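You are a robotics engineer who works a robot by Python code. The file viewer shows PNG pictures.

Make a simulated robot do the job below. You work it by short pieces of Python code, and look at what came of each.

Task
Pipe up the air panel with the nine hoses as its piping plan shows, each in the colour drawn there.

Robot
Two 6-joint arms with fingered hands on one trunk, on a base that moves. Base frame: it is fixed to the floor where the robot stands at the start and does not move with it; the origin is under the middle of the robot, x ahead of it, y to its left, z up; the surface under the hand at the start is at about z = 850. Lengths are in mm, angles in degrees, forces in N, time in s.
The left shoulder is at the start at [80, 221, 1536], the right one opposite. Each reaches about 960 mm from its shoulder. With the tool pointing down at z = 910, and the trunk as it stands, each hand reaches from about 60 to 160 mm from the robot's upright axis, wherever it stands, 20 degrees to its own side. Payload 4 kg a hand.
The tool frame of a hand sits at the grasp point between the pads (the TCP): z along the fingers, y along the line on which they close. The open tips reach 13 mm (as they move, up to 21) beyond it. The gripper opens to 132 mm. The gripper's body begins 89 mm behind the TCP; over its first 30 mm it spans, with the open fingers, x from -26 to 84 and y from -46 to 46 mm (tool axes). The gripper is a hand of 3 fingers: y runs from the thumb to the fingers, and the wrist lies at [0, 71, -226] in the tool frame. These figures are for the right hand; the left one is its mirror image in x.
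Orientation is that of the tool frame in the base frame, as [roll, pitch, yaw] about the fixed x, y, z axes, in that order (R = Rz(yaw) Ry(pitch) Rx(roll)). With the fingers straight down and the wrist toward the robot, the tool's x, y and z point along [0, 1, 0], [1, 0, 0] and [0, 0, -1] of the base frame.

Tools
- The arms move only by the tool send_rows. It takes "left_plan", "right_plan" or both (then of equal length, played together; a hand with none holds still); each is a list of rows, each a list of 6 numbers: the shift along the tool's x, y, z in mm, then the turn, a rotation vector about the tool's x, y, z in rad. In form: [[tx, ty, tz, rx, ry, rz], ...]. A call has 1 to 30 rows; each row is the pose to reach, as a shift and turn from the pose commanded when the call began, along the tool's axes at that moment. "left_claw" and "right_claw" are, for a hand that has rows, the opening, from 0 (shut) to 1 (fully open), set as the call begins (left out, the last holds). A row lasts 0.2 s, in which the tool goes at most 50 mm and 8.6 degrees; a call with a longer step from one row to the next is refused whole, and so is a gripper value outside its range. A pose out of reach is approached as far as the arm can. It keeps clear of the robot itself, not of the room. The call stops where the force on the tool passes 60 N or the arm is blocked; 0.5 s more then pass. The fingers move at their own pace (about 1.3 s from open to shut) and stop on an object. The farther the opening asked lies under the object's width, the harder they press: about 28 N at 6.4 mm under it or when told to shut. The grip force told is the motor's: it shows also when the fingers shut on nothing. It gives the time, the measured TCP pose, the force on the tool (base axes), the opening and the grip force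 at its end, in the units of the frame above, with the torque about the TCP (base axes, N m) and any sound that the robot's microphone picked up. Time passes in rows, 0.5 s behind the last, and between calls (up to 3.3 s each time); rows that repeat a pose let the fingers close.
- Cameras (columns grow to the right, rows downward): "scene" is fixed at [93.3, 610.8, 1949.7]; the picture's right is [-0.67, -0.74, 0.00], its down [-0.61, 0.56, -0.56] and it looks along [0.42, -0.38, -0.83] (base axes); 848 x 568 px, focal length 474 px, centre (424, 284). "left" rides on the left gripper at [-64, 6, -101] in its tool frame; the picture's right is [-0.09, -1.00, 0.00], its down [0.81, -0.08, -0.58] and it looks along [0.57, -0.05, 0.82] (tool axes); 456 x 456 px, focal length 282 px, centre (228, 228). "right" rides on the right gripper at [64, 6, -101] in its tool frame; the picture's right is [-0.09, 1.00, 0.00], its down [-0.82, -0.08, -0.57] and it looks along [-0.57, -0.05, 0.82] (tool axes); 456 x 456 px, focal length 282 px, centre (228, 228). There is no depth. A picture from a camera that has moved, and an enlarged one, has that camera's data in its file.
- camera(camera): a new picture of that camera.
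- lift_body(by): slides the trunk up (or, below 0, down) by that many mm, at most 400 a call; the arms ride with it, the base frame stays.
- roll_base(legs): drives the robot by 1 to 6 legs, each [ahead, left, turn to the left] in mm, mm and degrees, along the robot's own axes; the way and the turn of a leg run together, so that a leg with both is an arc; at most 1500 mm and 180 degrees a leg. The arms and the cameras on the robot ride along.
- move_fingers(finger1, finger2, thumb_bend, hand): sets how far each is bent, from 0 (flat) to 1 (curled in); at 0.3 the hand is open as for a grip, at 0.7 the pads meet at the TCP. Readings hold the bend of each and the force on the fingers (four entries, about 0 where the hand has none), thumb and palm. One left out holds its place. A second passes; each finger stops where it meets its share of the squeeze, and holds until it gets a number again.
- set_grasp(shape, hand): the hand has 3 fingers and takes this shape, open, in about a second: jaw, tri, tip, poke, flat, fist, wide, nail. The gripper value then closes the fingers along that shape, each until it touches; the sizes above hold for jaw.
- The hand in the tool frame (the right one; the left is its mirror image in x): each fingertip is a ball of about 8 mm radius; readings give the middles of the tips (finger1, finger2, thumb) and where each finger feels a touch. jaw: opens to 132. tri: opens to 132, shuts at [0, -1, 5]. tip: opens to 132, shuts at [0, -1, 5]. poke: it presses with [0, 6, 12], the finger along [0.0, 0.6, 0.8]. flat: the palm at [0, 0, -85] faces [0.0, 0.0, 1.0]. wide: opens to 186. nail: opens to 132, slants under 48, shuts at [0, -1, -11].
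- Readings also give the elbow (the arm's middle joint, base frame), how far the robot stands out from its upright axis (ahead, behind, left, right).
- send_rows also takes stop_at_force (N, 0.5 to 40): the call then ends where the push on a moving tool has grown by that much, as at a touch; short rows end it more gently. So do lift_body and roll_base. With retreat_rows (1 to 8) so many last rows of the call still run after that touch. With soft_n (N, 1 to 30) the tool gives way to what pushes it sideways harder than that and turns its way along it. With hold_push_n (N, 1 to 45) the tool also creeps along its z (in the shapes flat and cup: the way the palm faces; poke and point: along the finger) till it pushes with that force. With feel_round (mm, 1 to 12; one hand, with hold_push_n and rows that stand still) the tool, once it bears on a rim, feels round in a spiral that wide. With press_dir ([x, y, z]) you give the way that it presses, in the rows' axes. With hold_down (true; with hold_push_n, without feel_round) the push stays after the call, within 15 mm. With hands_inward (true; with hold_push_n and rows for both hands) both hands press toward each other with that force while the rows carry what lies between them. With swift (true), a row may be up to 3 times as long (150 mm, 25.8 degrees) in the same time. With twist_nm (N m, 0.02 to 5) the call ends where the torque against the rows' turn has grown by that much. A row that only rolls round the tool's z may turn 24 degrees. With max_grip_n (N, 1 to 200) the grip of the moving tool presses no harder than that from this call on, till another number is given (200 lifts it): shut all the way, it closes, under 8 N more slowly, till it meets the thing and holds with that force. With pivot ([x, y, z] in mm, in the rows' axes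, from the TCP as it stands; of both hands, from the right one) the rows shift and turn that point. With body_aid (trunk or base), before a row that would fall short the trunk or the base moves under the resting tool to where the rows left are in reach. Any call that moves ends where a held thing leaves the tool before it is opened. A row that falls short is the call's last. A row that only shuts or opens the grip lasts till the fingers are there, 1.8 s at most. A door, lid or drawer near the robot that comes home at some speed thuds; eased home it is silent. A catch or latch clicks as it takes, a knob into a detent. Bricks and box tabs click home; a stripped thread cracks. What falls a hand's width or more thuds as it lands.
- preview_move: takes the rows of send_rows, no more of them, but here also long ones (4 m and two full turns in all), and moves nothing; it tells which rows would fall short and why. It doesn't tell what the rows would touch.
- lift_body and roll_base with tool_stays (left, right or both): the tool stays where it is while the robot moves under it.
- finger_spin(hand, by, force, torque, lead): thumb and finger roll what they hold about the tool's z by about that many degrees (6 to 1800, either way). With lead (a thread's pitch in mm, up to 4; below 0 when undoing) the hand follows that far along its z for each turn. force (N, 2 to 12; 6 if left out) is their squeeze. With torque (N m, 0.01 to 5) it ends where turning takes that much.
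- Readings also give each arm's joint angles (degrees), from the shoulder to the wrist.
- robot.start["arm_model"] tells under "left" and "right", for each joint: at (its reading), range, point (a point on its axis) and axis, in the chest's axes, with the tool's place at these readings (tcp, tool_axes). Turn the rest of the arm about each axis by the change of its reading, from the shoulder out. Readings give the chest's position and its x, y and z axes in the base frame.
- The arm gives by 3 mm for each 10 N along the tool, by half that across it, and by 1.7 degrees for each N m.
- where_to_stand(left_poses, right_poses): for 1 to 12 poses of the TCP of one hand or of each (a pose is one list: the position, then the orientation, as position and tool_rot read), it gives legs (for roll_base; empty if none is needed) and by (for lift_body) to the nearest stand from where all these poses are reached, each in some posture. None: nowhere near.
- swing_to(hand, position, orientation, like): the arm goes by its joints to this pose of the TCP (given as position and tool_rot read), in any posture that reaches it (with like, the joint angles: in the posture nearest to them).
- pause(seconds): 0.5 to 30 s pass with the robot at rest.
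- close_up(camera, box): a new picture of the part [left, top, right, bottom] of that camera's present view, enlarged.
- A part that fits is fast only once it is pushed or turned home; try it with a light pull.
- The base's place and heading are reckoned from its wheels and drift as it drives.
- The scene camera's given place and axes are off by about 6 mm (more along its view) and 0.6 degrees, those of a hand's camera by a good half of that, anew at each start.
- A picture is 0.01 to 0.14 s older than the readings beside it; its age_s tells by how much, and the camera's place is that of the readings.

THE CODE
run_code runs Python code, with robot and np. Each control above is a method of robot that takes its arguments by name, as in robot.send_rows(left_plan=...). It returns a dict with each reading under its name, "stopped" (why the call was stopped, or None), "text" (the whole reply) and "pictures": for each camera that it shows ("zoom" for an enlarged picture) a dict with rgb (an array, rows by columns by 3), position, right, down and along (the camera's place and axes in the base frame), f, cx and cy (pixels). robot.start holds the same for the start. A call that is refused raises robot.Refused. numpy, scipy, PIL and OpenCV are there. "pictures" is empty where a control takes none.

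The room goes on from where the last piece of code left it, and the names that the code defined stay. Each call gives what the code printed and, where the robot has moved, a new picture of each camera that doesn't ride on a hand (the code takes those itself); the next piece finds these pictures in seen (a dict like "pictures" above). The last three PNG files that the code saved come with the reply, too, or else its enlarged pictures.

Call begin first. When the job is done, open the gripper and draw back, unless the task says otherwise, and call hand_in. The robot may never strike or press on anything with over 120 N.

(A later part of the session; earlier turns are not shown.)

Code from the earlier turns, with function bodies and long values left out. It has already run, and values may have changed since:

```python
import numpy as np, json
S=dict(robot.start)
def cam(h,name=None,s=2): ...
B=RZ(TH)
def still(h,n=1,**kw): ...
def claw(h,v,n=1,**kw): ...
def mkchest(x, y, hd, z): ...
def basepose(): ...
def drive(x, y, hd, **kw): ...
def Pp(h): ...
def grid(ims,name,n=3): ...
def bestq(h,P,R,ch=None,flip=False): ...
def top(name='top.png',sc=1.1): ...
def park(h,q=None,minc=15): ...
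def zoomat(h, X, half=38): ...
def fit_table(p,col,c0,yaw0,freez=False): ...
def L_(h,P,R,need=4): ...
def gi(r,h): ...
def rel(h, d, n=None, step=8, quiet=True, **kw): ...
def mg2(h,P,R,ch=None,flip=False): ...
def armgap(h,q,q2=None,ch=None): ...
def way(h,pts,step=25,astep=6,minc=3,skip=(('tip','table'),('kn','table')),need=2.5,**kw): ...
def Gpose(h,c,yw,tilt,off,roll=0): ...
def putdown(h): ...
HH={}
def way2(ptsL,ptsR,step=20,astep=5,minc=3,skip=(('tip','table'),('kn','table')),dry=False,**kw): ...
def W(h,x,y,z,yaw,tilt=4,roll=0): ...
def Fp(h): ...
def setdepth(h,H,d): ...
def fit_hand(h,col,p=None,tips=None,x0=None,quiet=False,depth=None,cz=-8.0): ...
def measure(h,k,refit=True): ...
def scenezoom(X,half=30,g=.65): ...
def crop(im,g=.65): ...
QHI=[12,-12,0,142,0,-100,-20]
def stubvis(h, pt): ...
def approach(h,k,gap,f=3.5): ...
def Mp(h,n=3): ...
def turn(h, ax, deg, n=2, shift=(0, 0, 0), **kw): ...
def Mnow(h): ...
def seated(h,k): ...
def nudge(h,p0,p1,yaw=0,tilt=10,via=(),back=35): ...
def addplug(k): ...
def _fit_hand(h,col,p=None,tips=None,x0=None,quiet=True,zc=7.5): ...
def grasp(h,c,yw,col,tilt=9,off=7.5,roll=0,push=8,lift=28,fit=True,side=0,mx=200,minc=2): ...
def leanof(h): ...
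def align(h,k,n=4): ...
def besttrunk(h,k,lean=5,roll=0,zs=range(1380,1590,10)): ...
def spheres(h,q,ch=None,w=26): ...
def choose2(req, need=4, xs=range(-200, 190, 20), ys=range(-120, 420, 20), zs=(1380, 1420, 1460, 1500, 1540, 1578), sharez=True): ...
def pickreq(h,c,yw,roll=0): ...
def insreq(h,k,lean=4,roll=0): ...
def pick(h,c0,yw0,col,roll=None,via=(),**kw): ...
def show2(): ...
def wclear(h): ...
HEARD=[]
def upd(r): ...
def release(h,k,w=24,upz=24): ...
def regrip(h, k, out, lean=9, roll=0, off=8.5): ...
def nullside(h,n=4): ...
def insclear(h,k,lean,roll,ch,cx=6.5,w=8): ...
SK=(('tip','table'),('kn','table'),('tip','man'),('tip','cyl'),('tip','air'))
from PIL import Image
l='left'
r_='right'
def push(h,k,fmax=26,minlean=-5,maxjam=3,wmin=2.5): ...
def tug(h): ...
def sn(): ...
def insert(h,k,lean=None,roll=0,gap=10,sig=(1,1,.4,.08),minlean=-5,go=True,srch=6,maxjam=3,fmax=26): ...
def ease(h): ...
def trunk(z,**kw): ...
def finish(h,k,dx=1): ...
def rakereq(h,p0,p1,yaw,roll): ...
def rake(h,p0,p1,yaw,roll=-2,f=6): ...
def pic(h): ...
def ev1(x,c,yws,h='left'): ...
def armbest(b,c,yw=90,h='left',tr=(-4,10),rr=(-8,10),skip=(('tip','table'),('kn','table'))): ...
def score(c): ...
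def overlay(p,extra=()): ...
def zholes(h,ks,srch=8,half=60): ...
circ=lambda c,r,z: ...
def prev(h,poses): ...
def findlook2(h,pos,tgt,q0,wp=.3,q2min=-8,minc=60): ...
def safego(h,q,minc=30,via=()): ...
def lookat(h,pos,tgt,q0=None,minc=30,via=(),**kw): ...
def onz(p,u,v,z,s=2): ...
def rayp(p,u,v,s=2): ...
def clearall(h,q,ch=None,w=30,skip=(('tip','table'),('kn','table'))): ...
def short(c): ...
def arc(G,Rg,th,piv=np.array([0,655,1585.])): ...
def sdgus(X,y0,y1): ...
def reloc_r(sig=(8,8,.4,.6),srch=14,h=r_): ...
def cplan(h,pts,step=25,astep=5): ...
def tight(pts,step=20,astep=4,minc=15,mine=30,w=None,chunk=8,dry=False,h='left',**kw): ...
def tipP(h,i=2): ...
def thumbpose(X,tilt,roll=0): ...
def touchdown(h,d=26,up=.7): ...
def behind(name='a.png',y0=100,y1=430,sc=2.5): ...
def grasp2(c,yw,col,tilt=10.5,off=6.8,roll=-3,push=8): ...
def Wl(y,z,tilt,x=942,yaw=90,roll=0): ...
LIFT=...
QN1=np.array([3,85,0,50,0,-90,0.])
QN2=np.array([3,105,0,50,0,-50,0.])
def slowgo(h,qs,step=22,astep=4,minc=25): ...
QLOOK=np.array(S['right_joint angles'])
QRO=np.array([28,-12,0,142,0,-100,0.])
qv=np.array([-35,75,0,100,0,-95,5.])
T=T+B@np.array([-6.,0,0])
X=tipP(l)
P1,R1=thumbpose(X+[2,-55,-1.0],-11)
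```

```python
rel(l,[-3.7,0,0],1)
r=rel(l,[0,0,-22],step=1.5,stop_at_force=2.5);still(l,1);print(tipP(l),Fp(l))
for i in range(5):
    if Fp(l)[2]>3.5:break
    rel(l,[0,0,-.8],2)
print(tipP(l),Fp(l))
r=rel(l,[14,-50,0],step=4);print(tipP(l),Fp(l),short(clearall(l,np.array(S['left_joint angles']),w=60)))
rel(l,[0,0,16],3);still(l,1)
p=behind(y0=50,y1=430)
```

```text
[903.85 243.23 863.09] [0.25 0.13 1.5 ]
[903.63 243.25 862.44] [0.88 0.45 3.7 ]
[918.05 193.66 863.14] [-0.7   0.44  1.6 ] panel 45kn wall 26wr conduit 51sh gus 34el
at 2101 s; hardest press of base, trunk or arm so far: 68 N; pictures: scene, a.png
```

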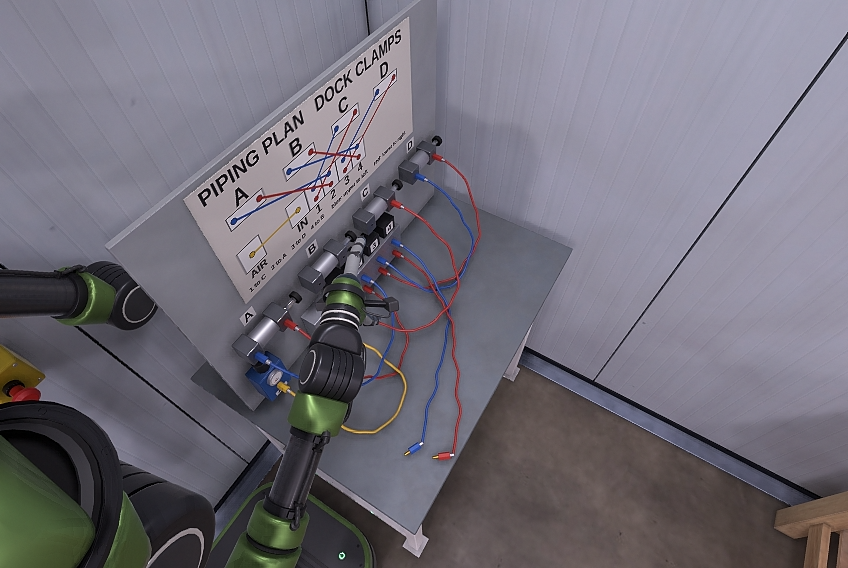

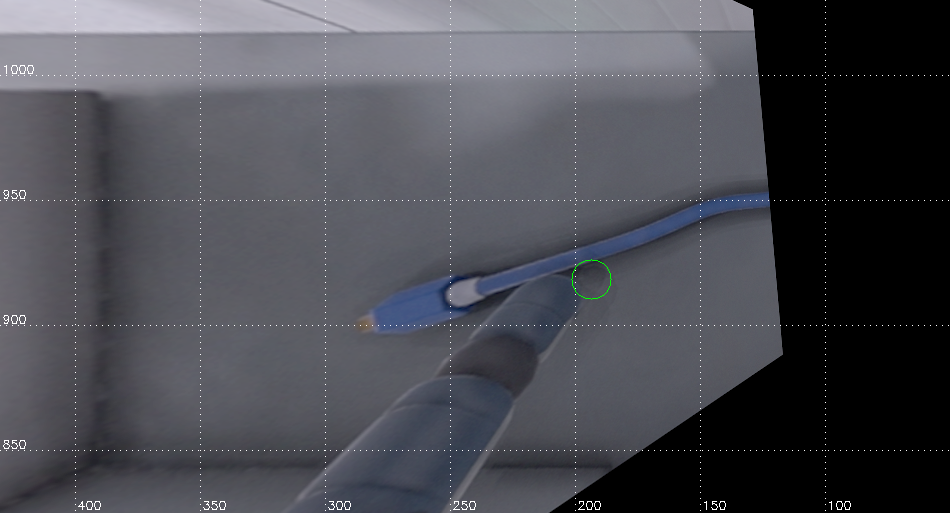

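```python
def setthumb(tb):
    upd(robot.move_fingers(hand=l,thumb_bend=tb-.12))
    for i in range(2):upd(robot.move_fingers(hand=l,thumb_bend=tb))
    print(S['left_fingertips'][2])
def stroke(x0,y,dx,tilt=11):
    if not tight([thumbpose([x0,y-6,886],tilt),thumbpose([x0,y,870],tilt)],step=10,chunk=4,w=80,minc=10):return
    touchdown(l,16,1.5)
    r=rel(l,[dx,0,0],step=2,stop_at_force=5);print(r['stopped'],tipP(l),short(clearall(l,np.array(S['left_joint angles']),w=60)))
    rel(l,[-3,0,0],1);rel(l,[-3,-8,24],3);still(l,1)
rel(l,[-6,0,8],2);setthumb(.45)
stroke(885,264,20)
p=behind(y0=100,y1=430)
```

```text
[0.4, -51.5, 3.6]
 path panel 27kn wall 32wr estop 39el conduit 51sh ebox 45el gus 28fo q [ 11.  14.   0.  59.  37. -92.  78.]
 touch [934.82 260.64 863.77] [883.54 261.98 859.33] True [0.1, 0.0, 0.0, 0.1, 1.1, 0.0]
None [902.32 263.89 863.05] panel 49kn wall 22wr estop 40el conduit 51sh ebox 43el gus 36fo
at 2116 s; hardest press of base, trunk or arm so far: 68 N; pictures: scene, a.png
```

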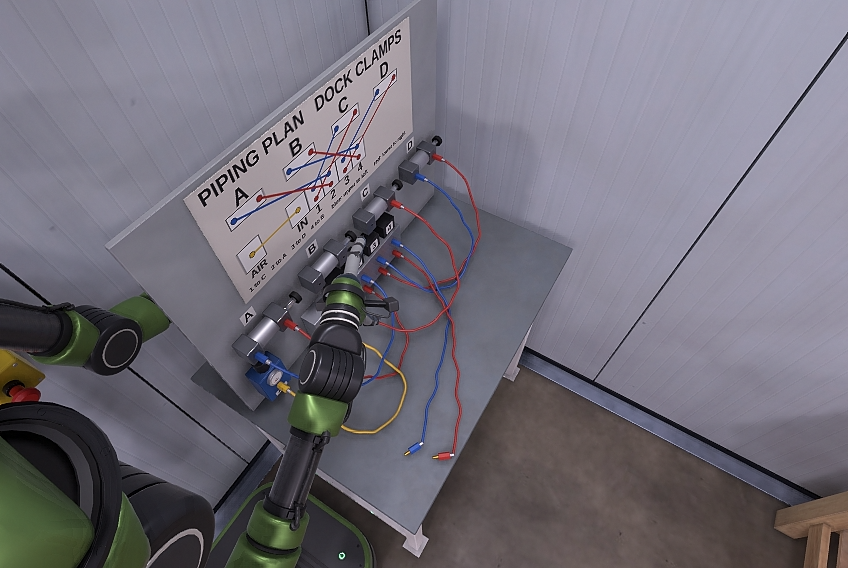

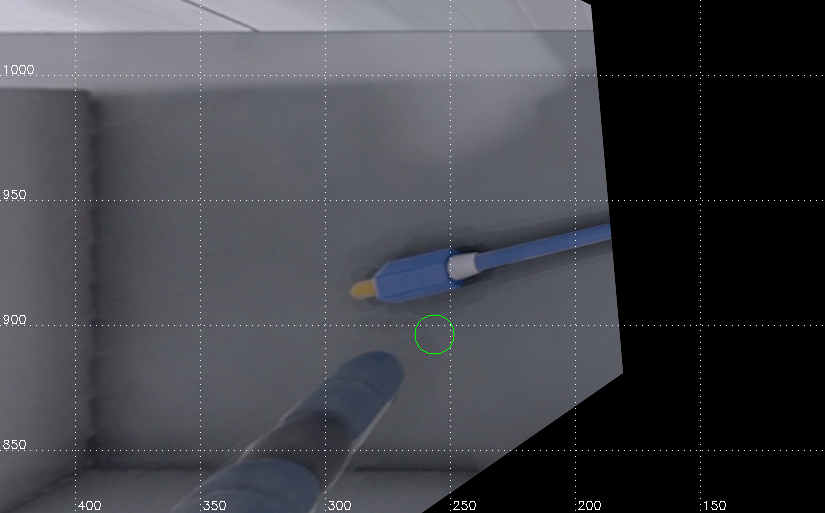

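```python
setthumb(.57)
stroke(899,268,26)
p=behind(y0=100,y1=430)
```

```text
[0.0, -32.3, 3.6]
 path panel 22kn wall 35wr estop 34el conduit 51sh ebox 42el gus 27fo q [ 10.  13.   0.  60.  37. -92.  79.]
 touch [931.32 265.05 866.37] [899.22 265.47 862.2 ] True [0.0, 0.0, 0.1, 0.0, 0.1, 0.0]
None [926.51 266.18 860.6 ] panel 53kn wall 17wr estop 39el conduit 51sh ebox 42el gus 38fo
at 2128 s; hardest press of base, trunk or arm so far: 68 N; pictures: scene, a.png
```

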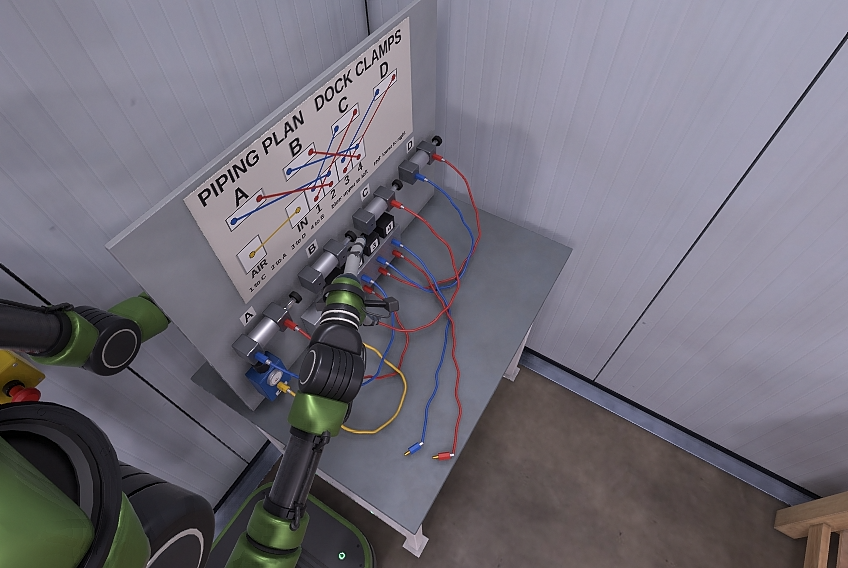

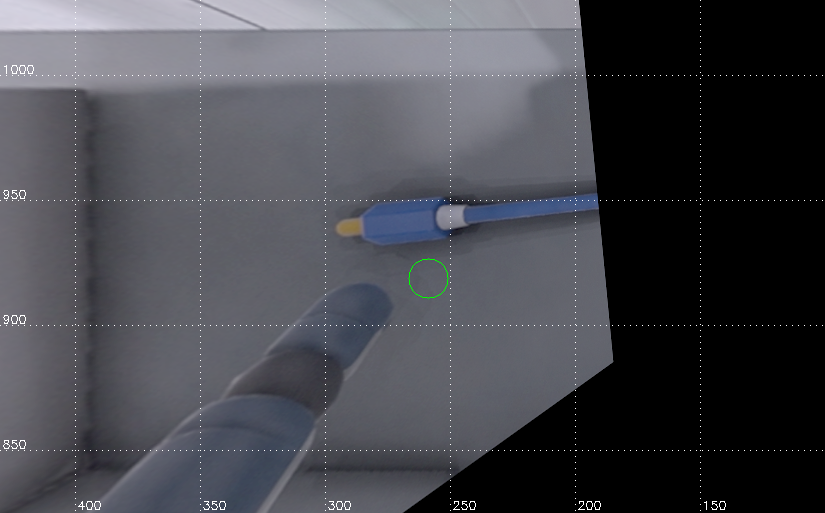

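```python
c0=np.array([941,265,857.]);G,Rg=Gpose(l,c0,95,10,5.5,-3)
tight([(G+[2,-35,54],Rg)],step=12,chunk=4,mine=22,w=60)
upd(robot.set_grasp(shape='nail',hand=l));claw(l,26/132,7)
zp=zoomat(l,c0);c,yw,inf,im=fit_table(zp,'b',c0,95);print(c,yw,inf)
H=grasp2(c,yw,'b',tilt=10,off=5.5) if np.hypot(*(c-c0)[:2])<12 and inf['rms']<.4 else None
if H:HH[l]=H;grid([im,H['im'],cam(l)['rgb']],'a.png',3)
else:grid([im,cam(l)['rgb']],'a.png',2)
```

```text
path panel 37kn wall 27wr estop 43el conduit 51sh ebox 46el gus 29fo q [ 10.  17.   0.  61.  36. -91.  85.]
[941.37 264.47 857.01] 96.0260201360813 {'n': 203, 'rms': 0.22, 'spin': 0, 'pitch': -0.3}
 path panel 31kn wall 39wr estop 37el conduit 51sh ebox 43el gus 27fo q [ 11.  14.   0.  57.  36. -85.  81.]
[-0.38 -0.39 -7.55]
touch [-0.98  0.18  0.92] [0.0, 0.1, 0.0, 0.0, 0.9, 0.0] True
  w 6.5 g 27.8 [[-12.1, 12.0, -10.1], [12.4, 12.2, -11.3], [1.1, -8.8, -15.3]] [12.3, 11.8, 0.1, 0.0, 21.0, 0.1] [[-7.5, 7.6, -5.7], [10.3, 7.1, -7.1], [2.5, -5.1, -9.7]]
  in hand left : c [ 4.37  1.34 -8.  ] tip [31.31 -1.52 -6.14] yaw 6.1 pitch -3.9 spin 16 rms 0.25 n 303
at 2145 s; hardest press of base, trunk or arm so far: 68 N; pictures: scene, a.png
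```

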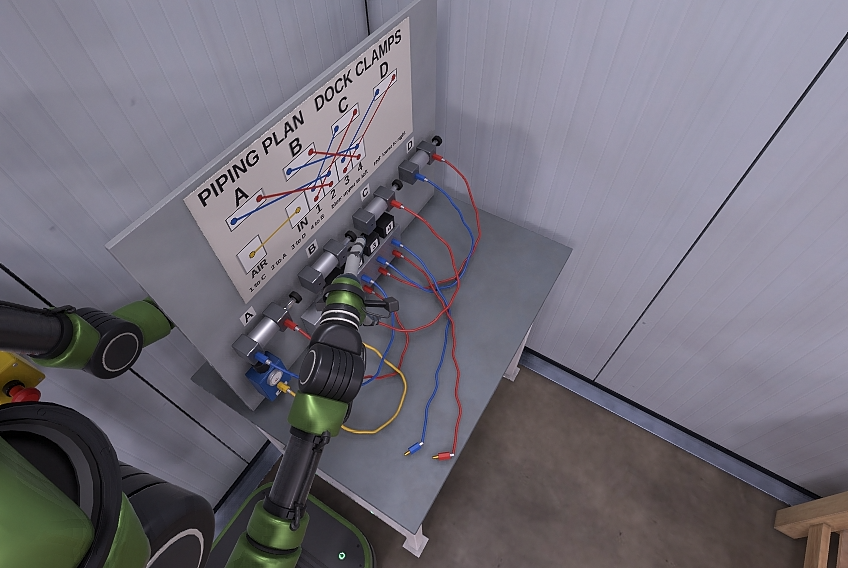

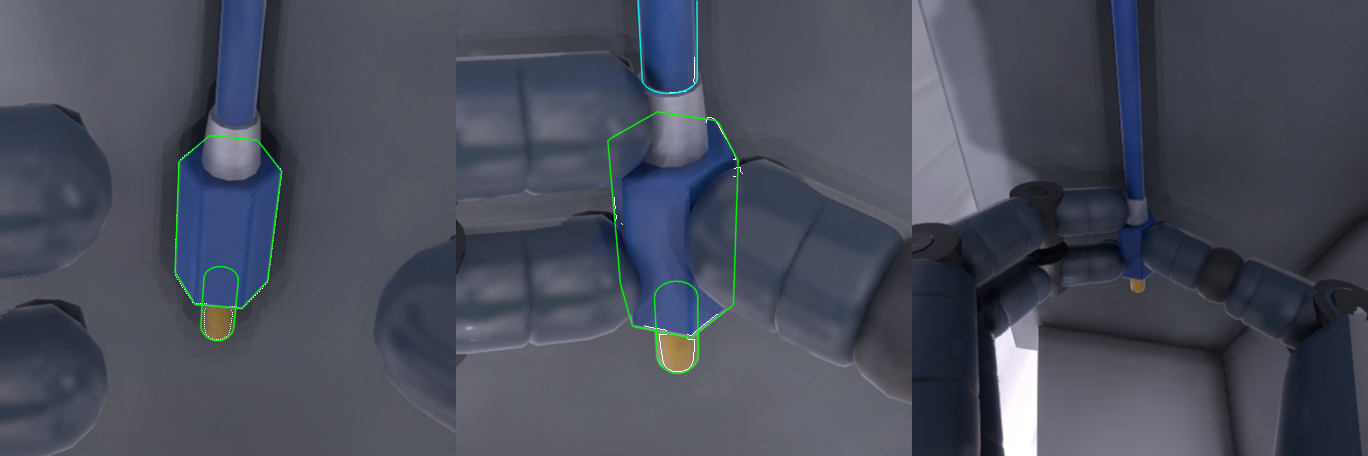

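```python
LIFT[0]=Wl(220,920,8,roll=-1,yaw=92)
r=tight(LIFT,step=15,chunk=8,mine=26);gi(S,l);im1=cam(l)['rgb']
if r and S['left_grip_width']>4.5:
    r=slowgo(l,[QN1,QN2]);r=still(l,6);gi(r,l)
grid([im1,cam(l)['rgb']],'a.png',2)
```

```text
path panel 37kn wall 31wr estop 41el conduit 51sh ebox 47el gus 28fo q [   9.   70.    0.   73.   48. -107.   97.]
  w 6.3 g 27.8 [[-12.1, 12.0, -10.1], [12.4, 12.2, -11.3], [1.1, -8.8, -15.3]] [13.3, 13.2, 0.0, 0.1, 22.2, 0.0] [[-8.1, 7.0, -5.4], [9.8, 6.7, -6.7], [2.1, -5.5, -9.1]]
(32.3, 'wrist', 'wall') [2.7, 104.3, 0.0, 52.1, -0.3, -51.2, -0.1] [ 959.39  -61.38 2155.27]
  w 5.6 g 28.2 [[-11.2, 10.9, -9.2], [12.4, 12.2, -11.3], [1.1, -8.8, -15.3]] [10.3, 12.9, 0.0, 0.2, 25.4, 0.0] [[-8.9, 6.7, -8.7], [12.6, 6.8, -7.2], [1.9, -5.3, -8.2]]
at 2176 s; hardest press of base, trunk or arm so far: 68 N; pictures: scene, a.png
```

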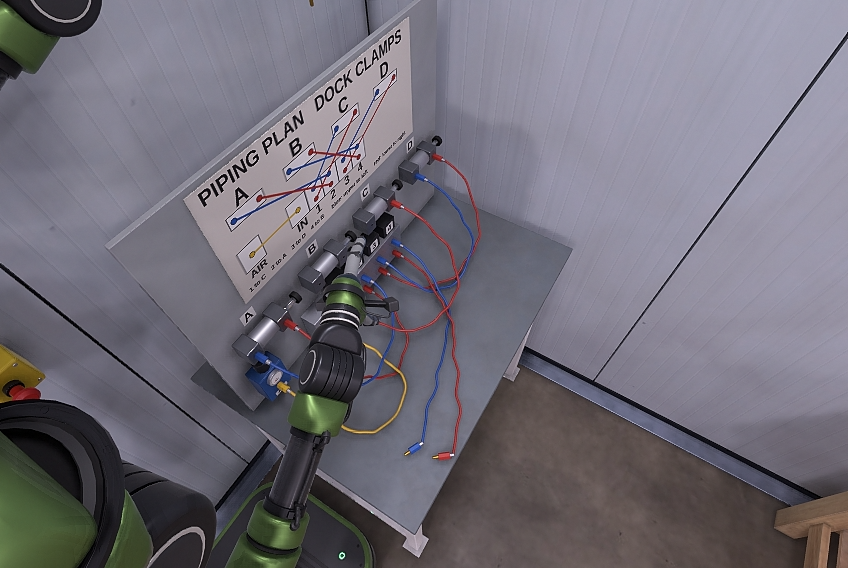

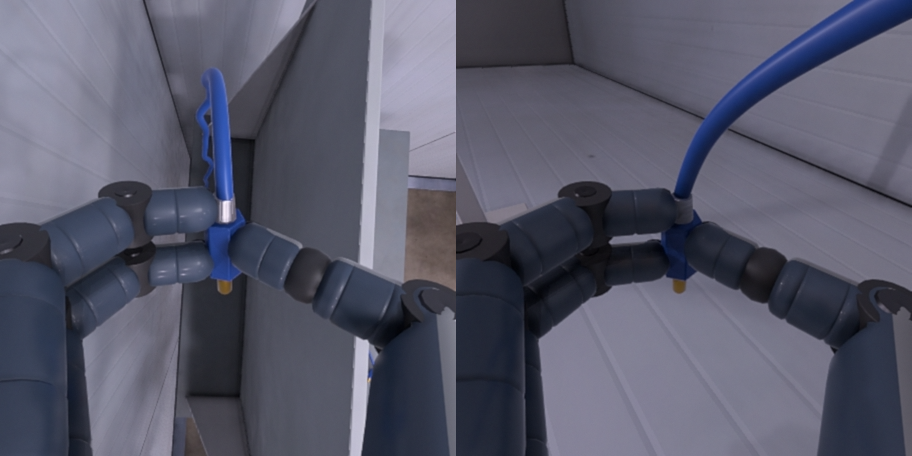

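```python
T=T+B@np.array([6.,0,0])
drive(400,734,-90);still(r_,2);reloc_r();gi(S,l)
drive(-60,738,-90);claw(r_,26/132,2);park(r_,QHI)
drive(-60,738,0);drive(-50,120,0);gi(S,l);print(Pp(l))
park(r_,QLOOK);claw(r_,1,4)
p=reloc_r((25,25,.4,1.5),22);Image.fromarray(overlay(p)).save('a.png');gi(S,l)
claw(r_,26/132,1);park(r_,QRO)
```

```text
drive None [402.95 734.36 -90.02] [830.0, 290.0, 297.0, 304.0]
reloc [-0.    1.27 -0.01 -0.02] [['BL', 'BR', 'CL', 'u1']] res 0.3
reloc [-0.03 -0.01 -0.01  0.  ] [['BL', 'BR', 'CL', 'u1']] res 0.3
base [402.81 732.93 -90.09]
  w 5.6 g 28.1 [[-11.2, 10.9, -9.2], [12.4, 12.2, -11.3], [1.1, -8.8, -15.3]] [10.6, 13.0, 0.0, 0.1, 25.1, 0.1] [[-9.0, 7.2, -8.0], [13.3, 6.8, -6.2], [2.0, -5.0, -8.7]]
drive None [-51.34 737.25 -90.69] [830.0, 290.0, 294.0, 307.0]
drive None [-61.21 738.6    0.41] [831.0, 290.0, 295.0, 329.0]
drive None [-43.27 117.76   0.21] [830.0, 290.0, 294.0, 330.0]
  w 6.1 g 28.2 [[-11.3, 10.0, -9.4], [11.5, 11.8, -9.6], [1.1, -8.8, -15.3]] [10.8, 11.6, 0.0, 0.0, 23.7, 0.0] [[-10.1, 6.2, -7.2], [13.2, 6.9, -5.0], [2.9, -4.7, -7.3]]
[ 751.84  371.9  2155.89]
reloc [ -6.77 -20.46   0.04  -0.73] [['BL', 'BR', 'CL', 'u1']] res 0.4
reloc [ 0.   -0.   -0.01 -0.01] [['BL', 'BR', 'CL', 'u1']] res 0.4
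base [-37.66 127.93   0.94]
  w 6.1 g 28.1 [[-11.3, 10.0, -9.4], [11.5, 11.8, -9.6], [1.1, -8.8, -15.3]] [10.9, 11.7, 0.1, 0.1, 23.9, 0.0] [[-9.4, 6.6, -6.6], [13.4, 7.2, -4.5], [1.7, -4.9, -7.6]]
at 2218 s; hardest press of base, trunk or arm so far: 68 N; pictures: scene, a.png
```

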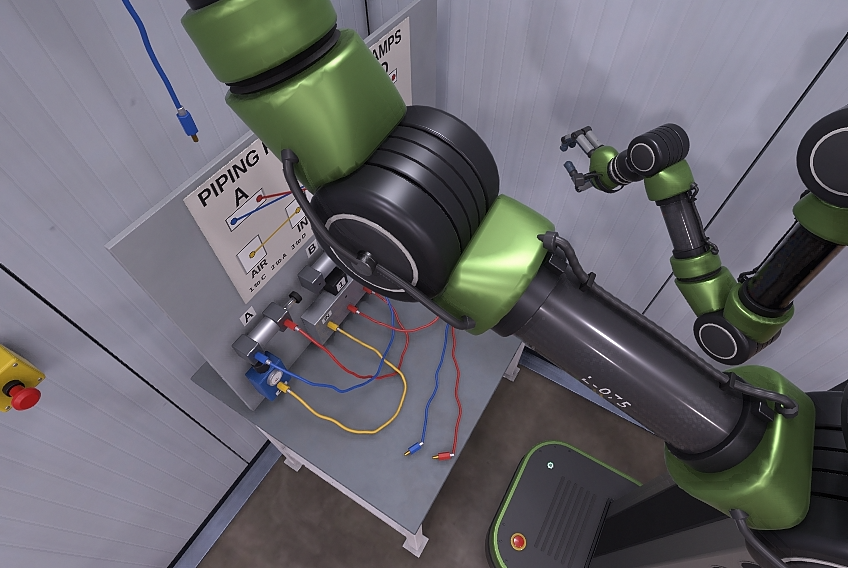

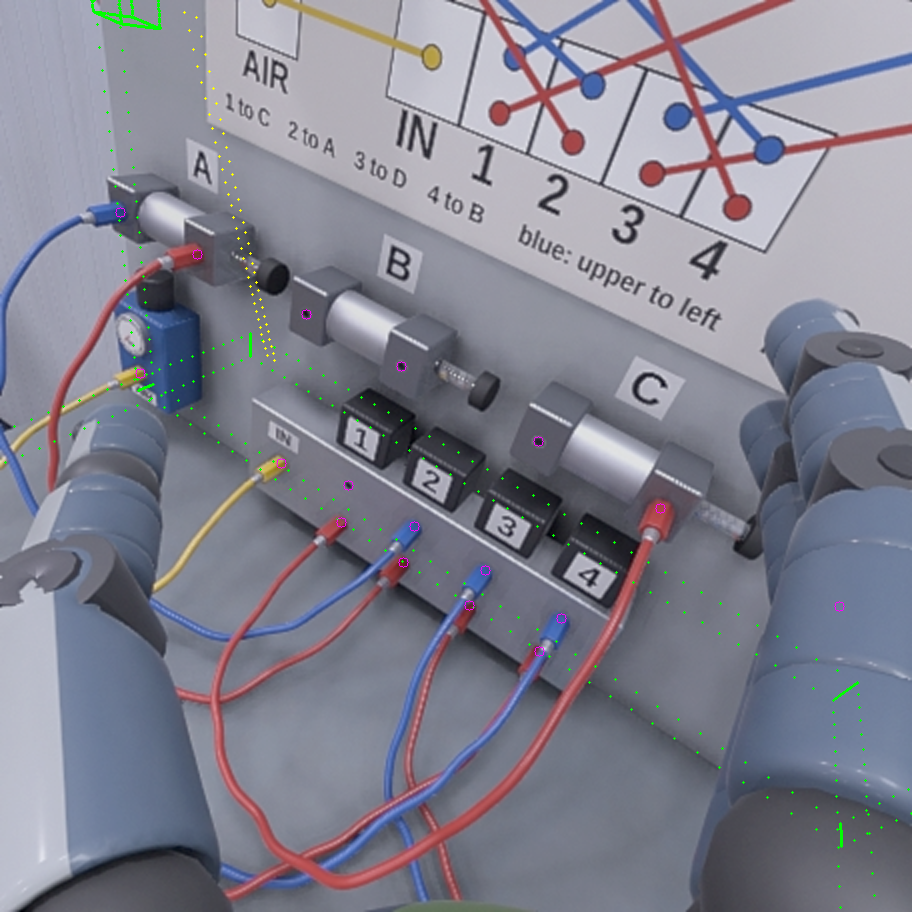

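```python
Pt,Rt=L_(l,*W(l,458,-100,1560,70,0,-50),3);qt=bestq(l,Pt,Rt);print(qt,armgap(l,qt))
r=slowgo(l,[qv,qt],step=30,astep=5);r=still(l,5);gi(r,l)
im1=cam('scene')['rgb']
r=way(l,[W(l,458,-90,1490,72,0,-46),W(l,460,-50,1455,74,0,-44),W(l,462,45,1425,78,0,-40),W(l,465,145,1370,82,0,-34),W(l,468,235,1290,85,0,-28),W(l,470,315,1185,87,0,-20),W(l,470,375,1075,88,3,-10),W(l,460,410,1000,88,6,-4)],step=14,astep=4,quiet=True,skip=SK);gi(r,l)
z=top(sc=1.0);Image.fromarray(im1).save('a.png')
```

```text
[ -56.19   37.45    0.    124.93  -11.9  -109.69   27.77] 112.97396342155477
(323.0, 'kn', 'wall') [-56.3, 37.4, 0.0, 125.1, -11.6, -109.8, 27.8] [ 455.64 -101.14 1559.16]
  w 6.0 g 28.1 [[-12.0, 9.6, -12.0], [11.5, 11.8, -9.6], [1.1, -8.8, -15.3]] [10.0, 12.5, 0.0, 0.0, 24.5, 0.0] [[-8.6, 5.2, -6.2], [11.3, 7.5, -7.0], [1.0, -5.5, -7.4]]
  w 6.0 g 27.7 [[-12.7, 9.7, -11.1], [11.5, 11.8, -9.6], [1.1, -8.8, -15.3]] [11.6, 12.8, 0.0, 0.0, 24.5, 0.0] [[-8.2, 5.2, -6.0], [9.1, 6.2, -5.8], [1.5, -4.9, -7.0]]
at 2252 s; hardest press of base, trunk or arm so far: 68 N; pictures: scene, top.png, a.png
```

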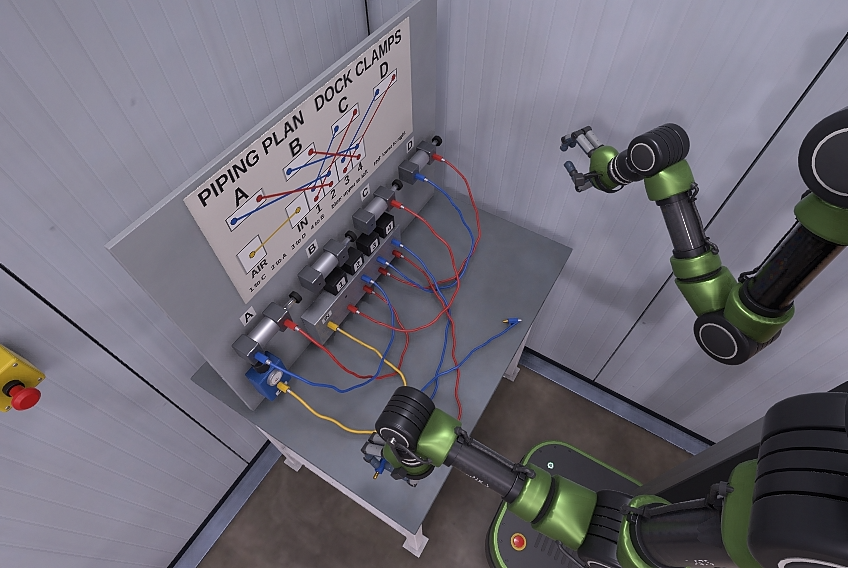

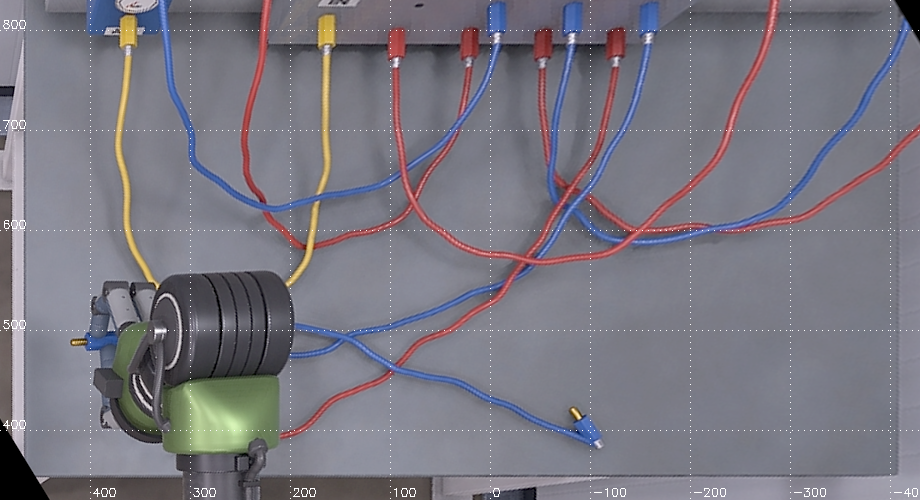

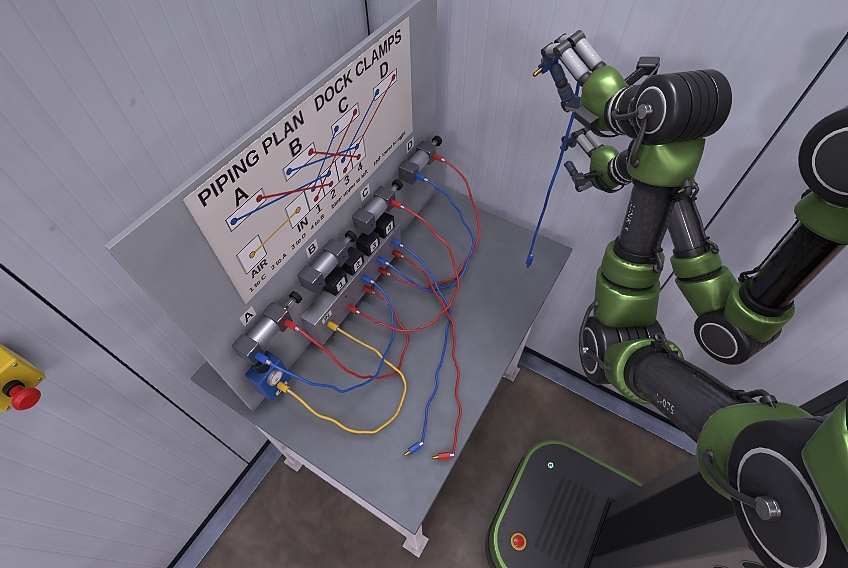

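```python
r=way(l,[W(l,480,480,990,85,6,-4),W(l,490,545,990,82,6,-4)],step=10,astep=4,quiet=True,skip=SK);gi(r,l)
z=top(sc=1.2)
```

```text
w 6.0 g 27.9 [[-12.7, 9.7, -11.1], [11.5, 11.8, -9.6], [1.1, -8.8, -15.3]] [11.8, 12.8, 0.1, 0.0, 24.5, 0.1] [[-7.3, 4.4, -5.8], [9.9, 6.9, -6.0], [0.7, -5.6, -6.7]]
at 2255 s; hardest press of base, trunk or arm so far: 68 N; pictures: scene, top.png
```

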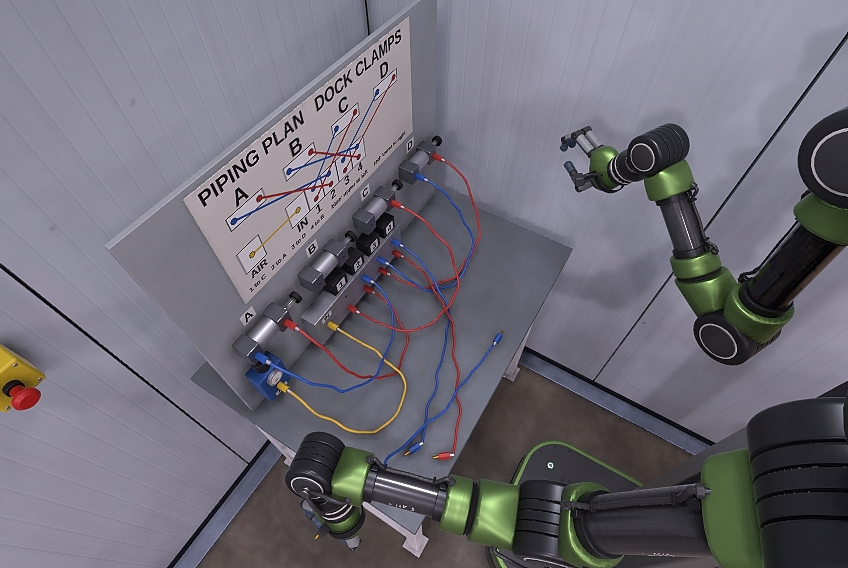

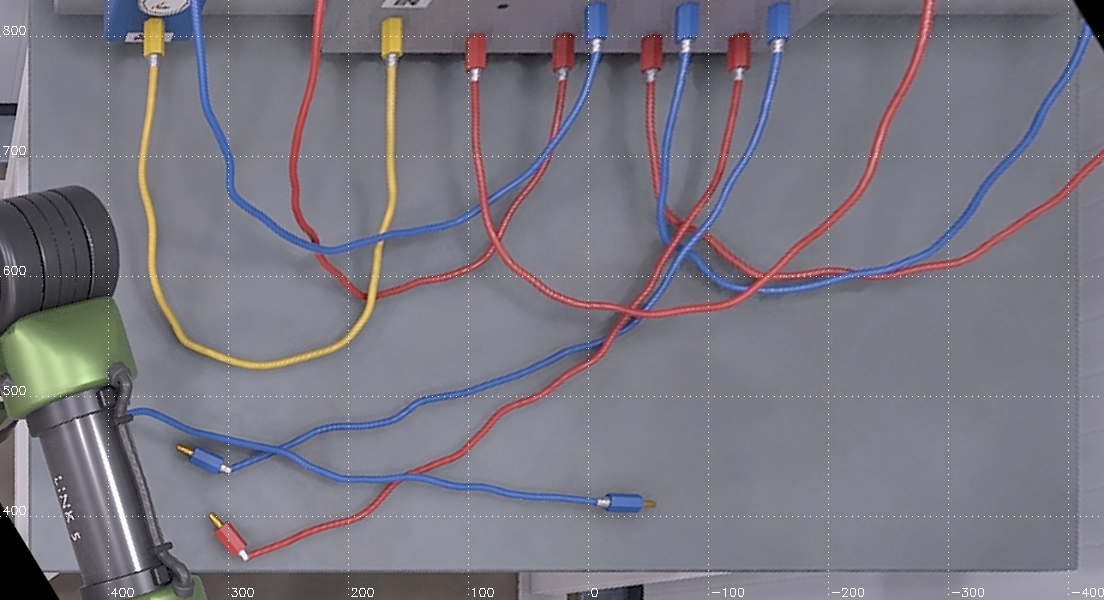

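```python
for z in(1585,1570,1550):print(z,mg2(r_,*pickreq(r_,[411,-31,857],-93,3)[0][1:],mkchest(*basepose(),z)))
H=pick(r_,np.array([411,-31.]),-93,'b',off=6.8)
PL=[W(l,450,480,960,88,9,-3),W(l,425,420,930,90,9,-3),W(l,422,415,878,90,9,-3)]
PR=[W(r_,425,-90,915,-90,9,3),W(r_,440,-155,915,-90,9,3),W(r_,445,-168,890,-90,9,3)]
r=way2(PL,PR)
grid([H['timg'],H['im'],cam(l)['rgb']],'a.png',3)
```

```text
1585 8.162324397870535
1570 4.8024010624030495
1550 0.6534275382449692
plug [408.25 -26.17 857.  ] -92.3 {'n': 266, 'rms': 0.16, 'spin': 0, 'pitch': -0.6}
touch [ 2.33 -0.76  2.03] [0.0, 0.0, 0.0, 0.1, 0.0, 0.0] True
  w 4.8 g 28.1 [[12.3, 10.4, -10.6], [-12.2, 11.4, -7.8], [-0.6, -10.1, -14.1]] [10.0, 15.0, 0.0, 0.0, 22.9, 0.0] [[11.0, 6.8, -9.1], [-11.5, 6.3, -6.1], [-0.9, -4.7, -8.9]]
  in hand right : c [-4.62  0.73 -8.  ] tip [-31.51  -1.36  -4.86] yaw -4.4 pitch -6.6 spin -17 rms 0.24 n 251
way2 clear (108.1, 'cam', 'table', 'left') gap 282 {'left': array([   3.01,   13.09,    0.  ,   62.22,   -9.87, -111.91,   -0.95]), 'right': array([   5.87,   14.8 ,    0.  ,   62.14,  -10.88, -112.32,   -2.41])}
stop None [(array([425.03, 413.46, 877.96]), 5.5, 28.4), (array([ 445.4 , -170.04,  889.36]), 4.9, 27.8)]
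at 2278 s; hardest press of base, trunk or arm so far: 68 N; pictures: scene, a.png
```

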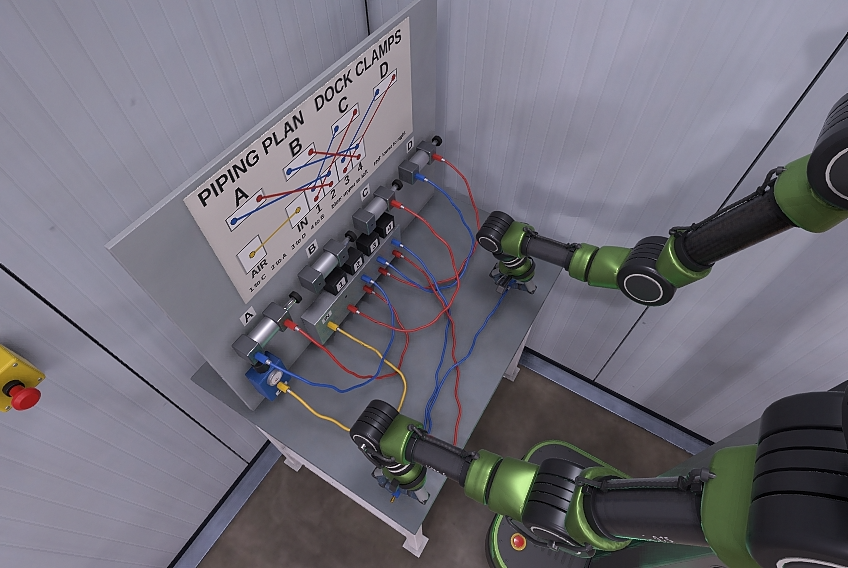

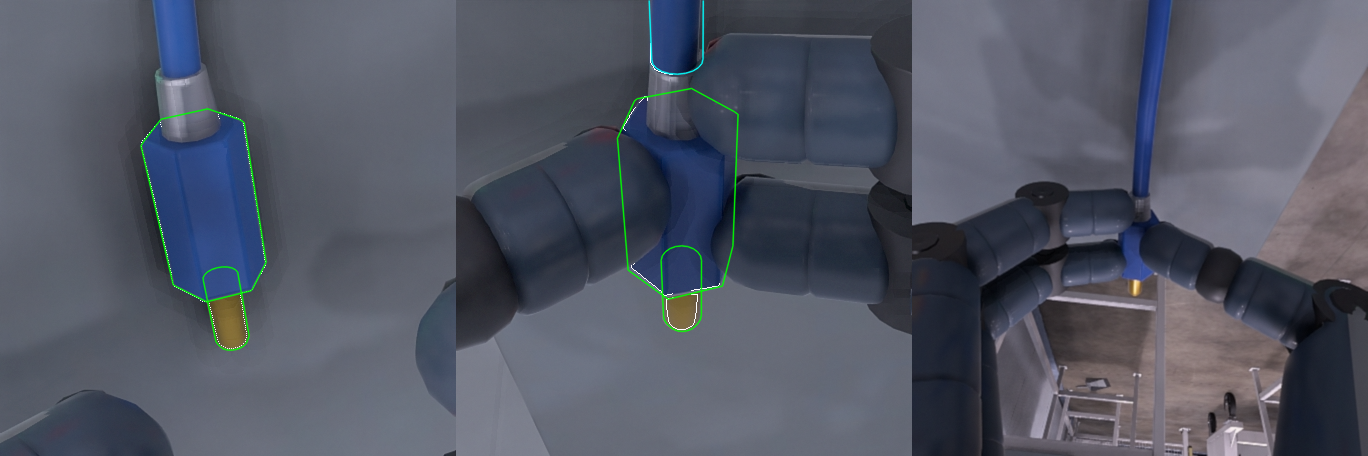

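```python
putdown(l);H1=pick(l,np.array([425,418.]),92,'b',off=6.3)
putdown(r_);H2=pick(r_,np.array([445,-174.]),-94,'b',off=7.2)
show2()
```

```text
plug [423.15 427.88 857.  ] 91.7 {'n': 220, 'rms': 0.17, 'spin': -1, 'pitch': -0.8}
touch [1.41 2.02 0.83] [0.1, 0.1, 0.1, 0.0, 1.9, 0.0] True
  w 6.3 g 28.2 [[-11.8, 11.4, -10.8], [12.3, 11.0, -10.4], [1.3, -9.5, -15.5]] [9.8, 11.9, 0.1, 0.0, 20.8, 0.0] [[-11.0, 6.5, -9.3], [11.8, 7.1, -4.5], [1.2, -5.5, -8.5]]
  in hand left : c [ 5.18  1.03 -8.  ] tip [32.12 -1.17 -5.39] yaw 4.7 pitch -5.5 spin 17 rms 0.26 n 250
plug [ 445.53 -175.3   857.01] -95.6 {'n': 255, 'rms': 0.2, 'spin': 2, 'pitch': 0.2}
touch [ 0.13 -0.27  0.73] [0.0, 0.1, 0.0, 0.1, 0.8, 0.1] True
  w 7.0 g 27.9 [[12.2, 10.4, -10.8], [-11.4, 12.0, -10.0], [0.0, -8.6, -14.8]] [9.9, 13.5, 0.1, 0.0, 22.9, 0.0] [[10.6, 6.2, -9.7], [-13.2, 6.4, -6.5], [-1.1, -5.0, -10.0]]
  in hand right : c [-5.85  1.08 -8.  ] tip [-32.79  -0.41  -4.95] yaw -3.2 pitch -6.5 spin 46 rms 0.24 n 266
at 2318 s; hardest press of base, trunk or arm so far: 68 N; pictures: scene, a.png
```

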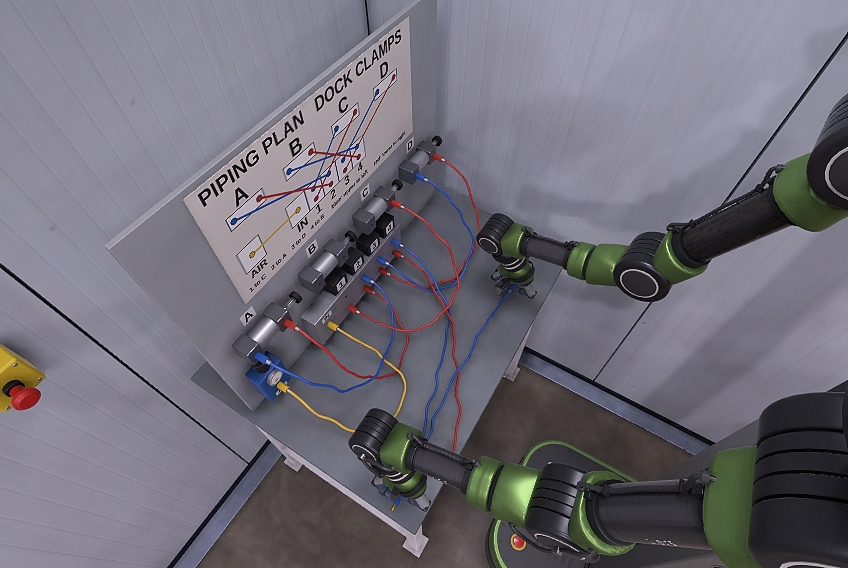

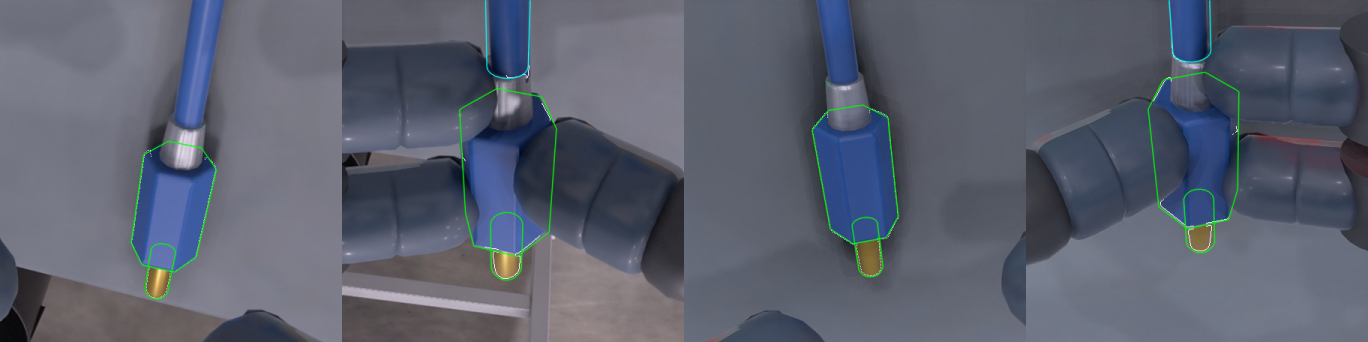

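```python
PL=[W(l,435,400,960,88,8,-3),W(l,455,385,1060,70,8,-3),W(l,490,350,1110,40,8,-3)]
PR=[W(r_,445,-155,960,-85,8,3),W(r_,465,-105,1060,-65,8,3),W(r_,500,-20,1130,-35,8,3)]
r=way2(PL,PR)
print(choose2([insreq(l,'u1',7,-5),insreq(r_,'CL',4,-4)],need=9))
drive(80,60,0);print(besttrunk(l,'u1',7,-5),besttrunk(r_,'CL',4,-4))
PL=[W(l,625,280,1110,18,8,-8)]
PR=[W(r_,688,-20,1104,0,8,-4)]
r=way2(PL,PR)
grid([cam(l)['rgb'],cam(r_)['rgb']],'a.png',2)
```

```text
way2 clear (121.2, 'cam', 'table', 'right') gap 145 {'left': array([ -10.88,    1.34,    0.  ,  113.49,  -35.16, -112.41,  -43.88]), 'right': array([ -18.18,    1.4 ,    0.  ,  115.96,  -34.11, -112.13,  -39.21])}
stop None [(array([ 489.2 ,  351.86, 1111.46]), 5.7, 28.0), (array([ 502.03,  -22.64, 1129.36]), 6.6, 27.9)]
(np.float64(6.8), 60, 80, [1460, 1578])
drive None [77.71 63.12  0.24] [565.0, 290.0, 306.0, 310.0]
(np.float64(11.0), 1480) (np.float64(4.9), 1580)
way2 clear (65.8, 'kn', 'cyl', 'right') gap 78 {'left': array([  -6.46,    9.72,    0.  ,  106.04,  -35.64, -112.26,  -74.92]), 'right': array([ -24.29,   28.09,    0.  ,   76.48,  -46.52, -111.27,  -78.14])}
stop None [(array([ 626.23,  281.93, 1109.36]), 5.7, 28.4), (array([ 689.01,  -20.75, 1103.16]), 6.6, 27.8)]
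at 2327 s; hardest press of base, trunk or arm so far: 68 N; pictures: scene, a.png
```

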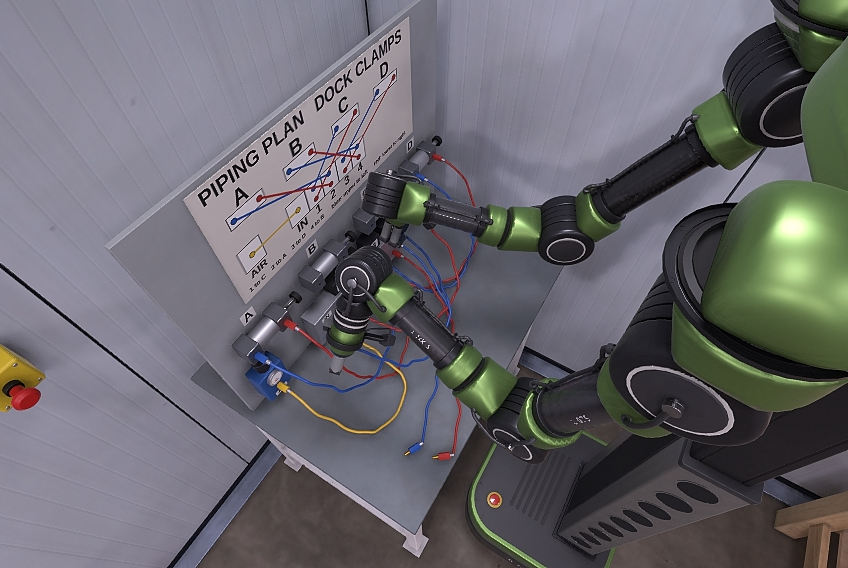

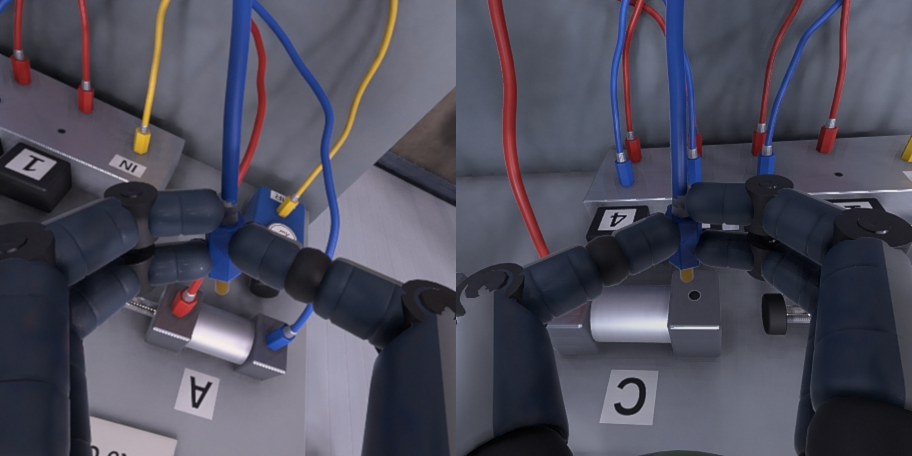

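```python
ok=insert(r_,'CL',lean=None,roll=-2,minlean=-2,sig=(5,5,.4,.4),srch=12);print(ok,HEARD[-2:])
```

```text
reloc [-4.68  0.6  -0.01  0.03] [['CL', 'u1']] res 0.2
 CL hole-map [-0.4  0.3] r 3.68 sc 0.24 | tip-hole [-10.33   0.64  -0.56] | yaw 0.2 pitch -1.1 | tip in tool [-32.79   0.52  -5.73]
 CL hole-map [-0.28  0.88] r 3.66 sc 0.25 | tip-hole [-9.45  0.7   0.24] | yaw 0.1 pitch -1.1 | tip in tool [-32.81   0.52  -5.75]
 CL hole-map [-0.27  0.93] r 3.67 sc 0.25 | tip-hole [-9.27  0.68  0.03] | yaw 0.1 pitch -1.2 | tip in tool [-32.78   0.52  -5.73]
 CL hole-map [-0.57  1.68] r 3.68 sc 0.23 | tip-hole [-10.17   0.24   0.49] | yaw 0.1 pitch -1.2 | tip in tool [-32.8    0.52  -5.74]
 approach: stopped True travel [16.41  0.49 -1.  ] beyond face 6.2 cam [ 4.1  -0.72  0.35] F [-0.75 -0.71 -1.1 ] hidden 1.9 []
   heard: snap 2345.7
 push -0.1:2(-1,-3|-0.09 w46 e1) 0.1:5(-0,0|-0.02 w46 e1) 0.5:6(-1,-0|0.03 w46 e2) 1.3:5(-1,1|-0.00 w45 e3) 1.6:6(-0,-0|0.00 w44 e4) 2.7:9(1,2|0.02 w43 e3) 2.7:14(-0,0|0.05 w43 e3) 3.1:15(-1,1|0.07 w42 e3) 3.5:18(-0,2|0.09 w42 e4) 3.7:20(-1,4|0.14 w42 e4) 9.5:18(-1,1|0.03 w36 e1)* TCP [ 757.95  -22.9  1082.18] lean 4.1 wrist clear 35.5
 tug F [ 5.26  1.07 -2.8 ] moved [-0.9   0.81  1.3 ] steps 3
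 holds True
True [(1988.0, 'heard: snap'), (2345.7, 'heard: snap')]
at 2356 s; hardest press of base, trunk or arm so far: 68 N; pictures: scene, a.png
```

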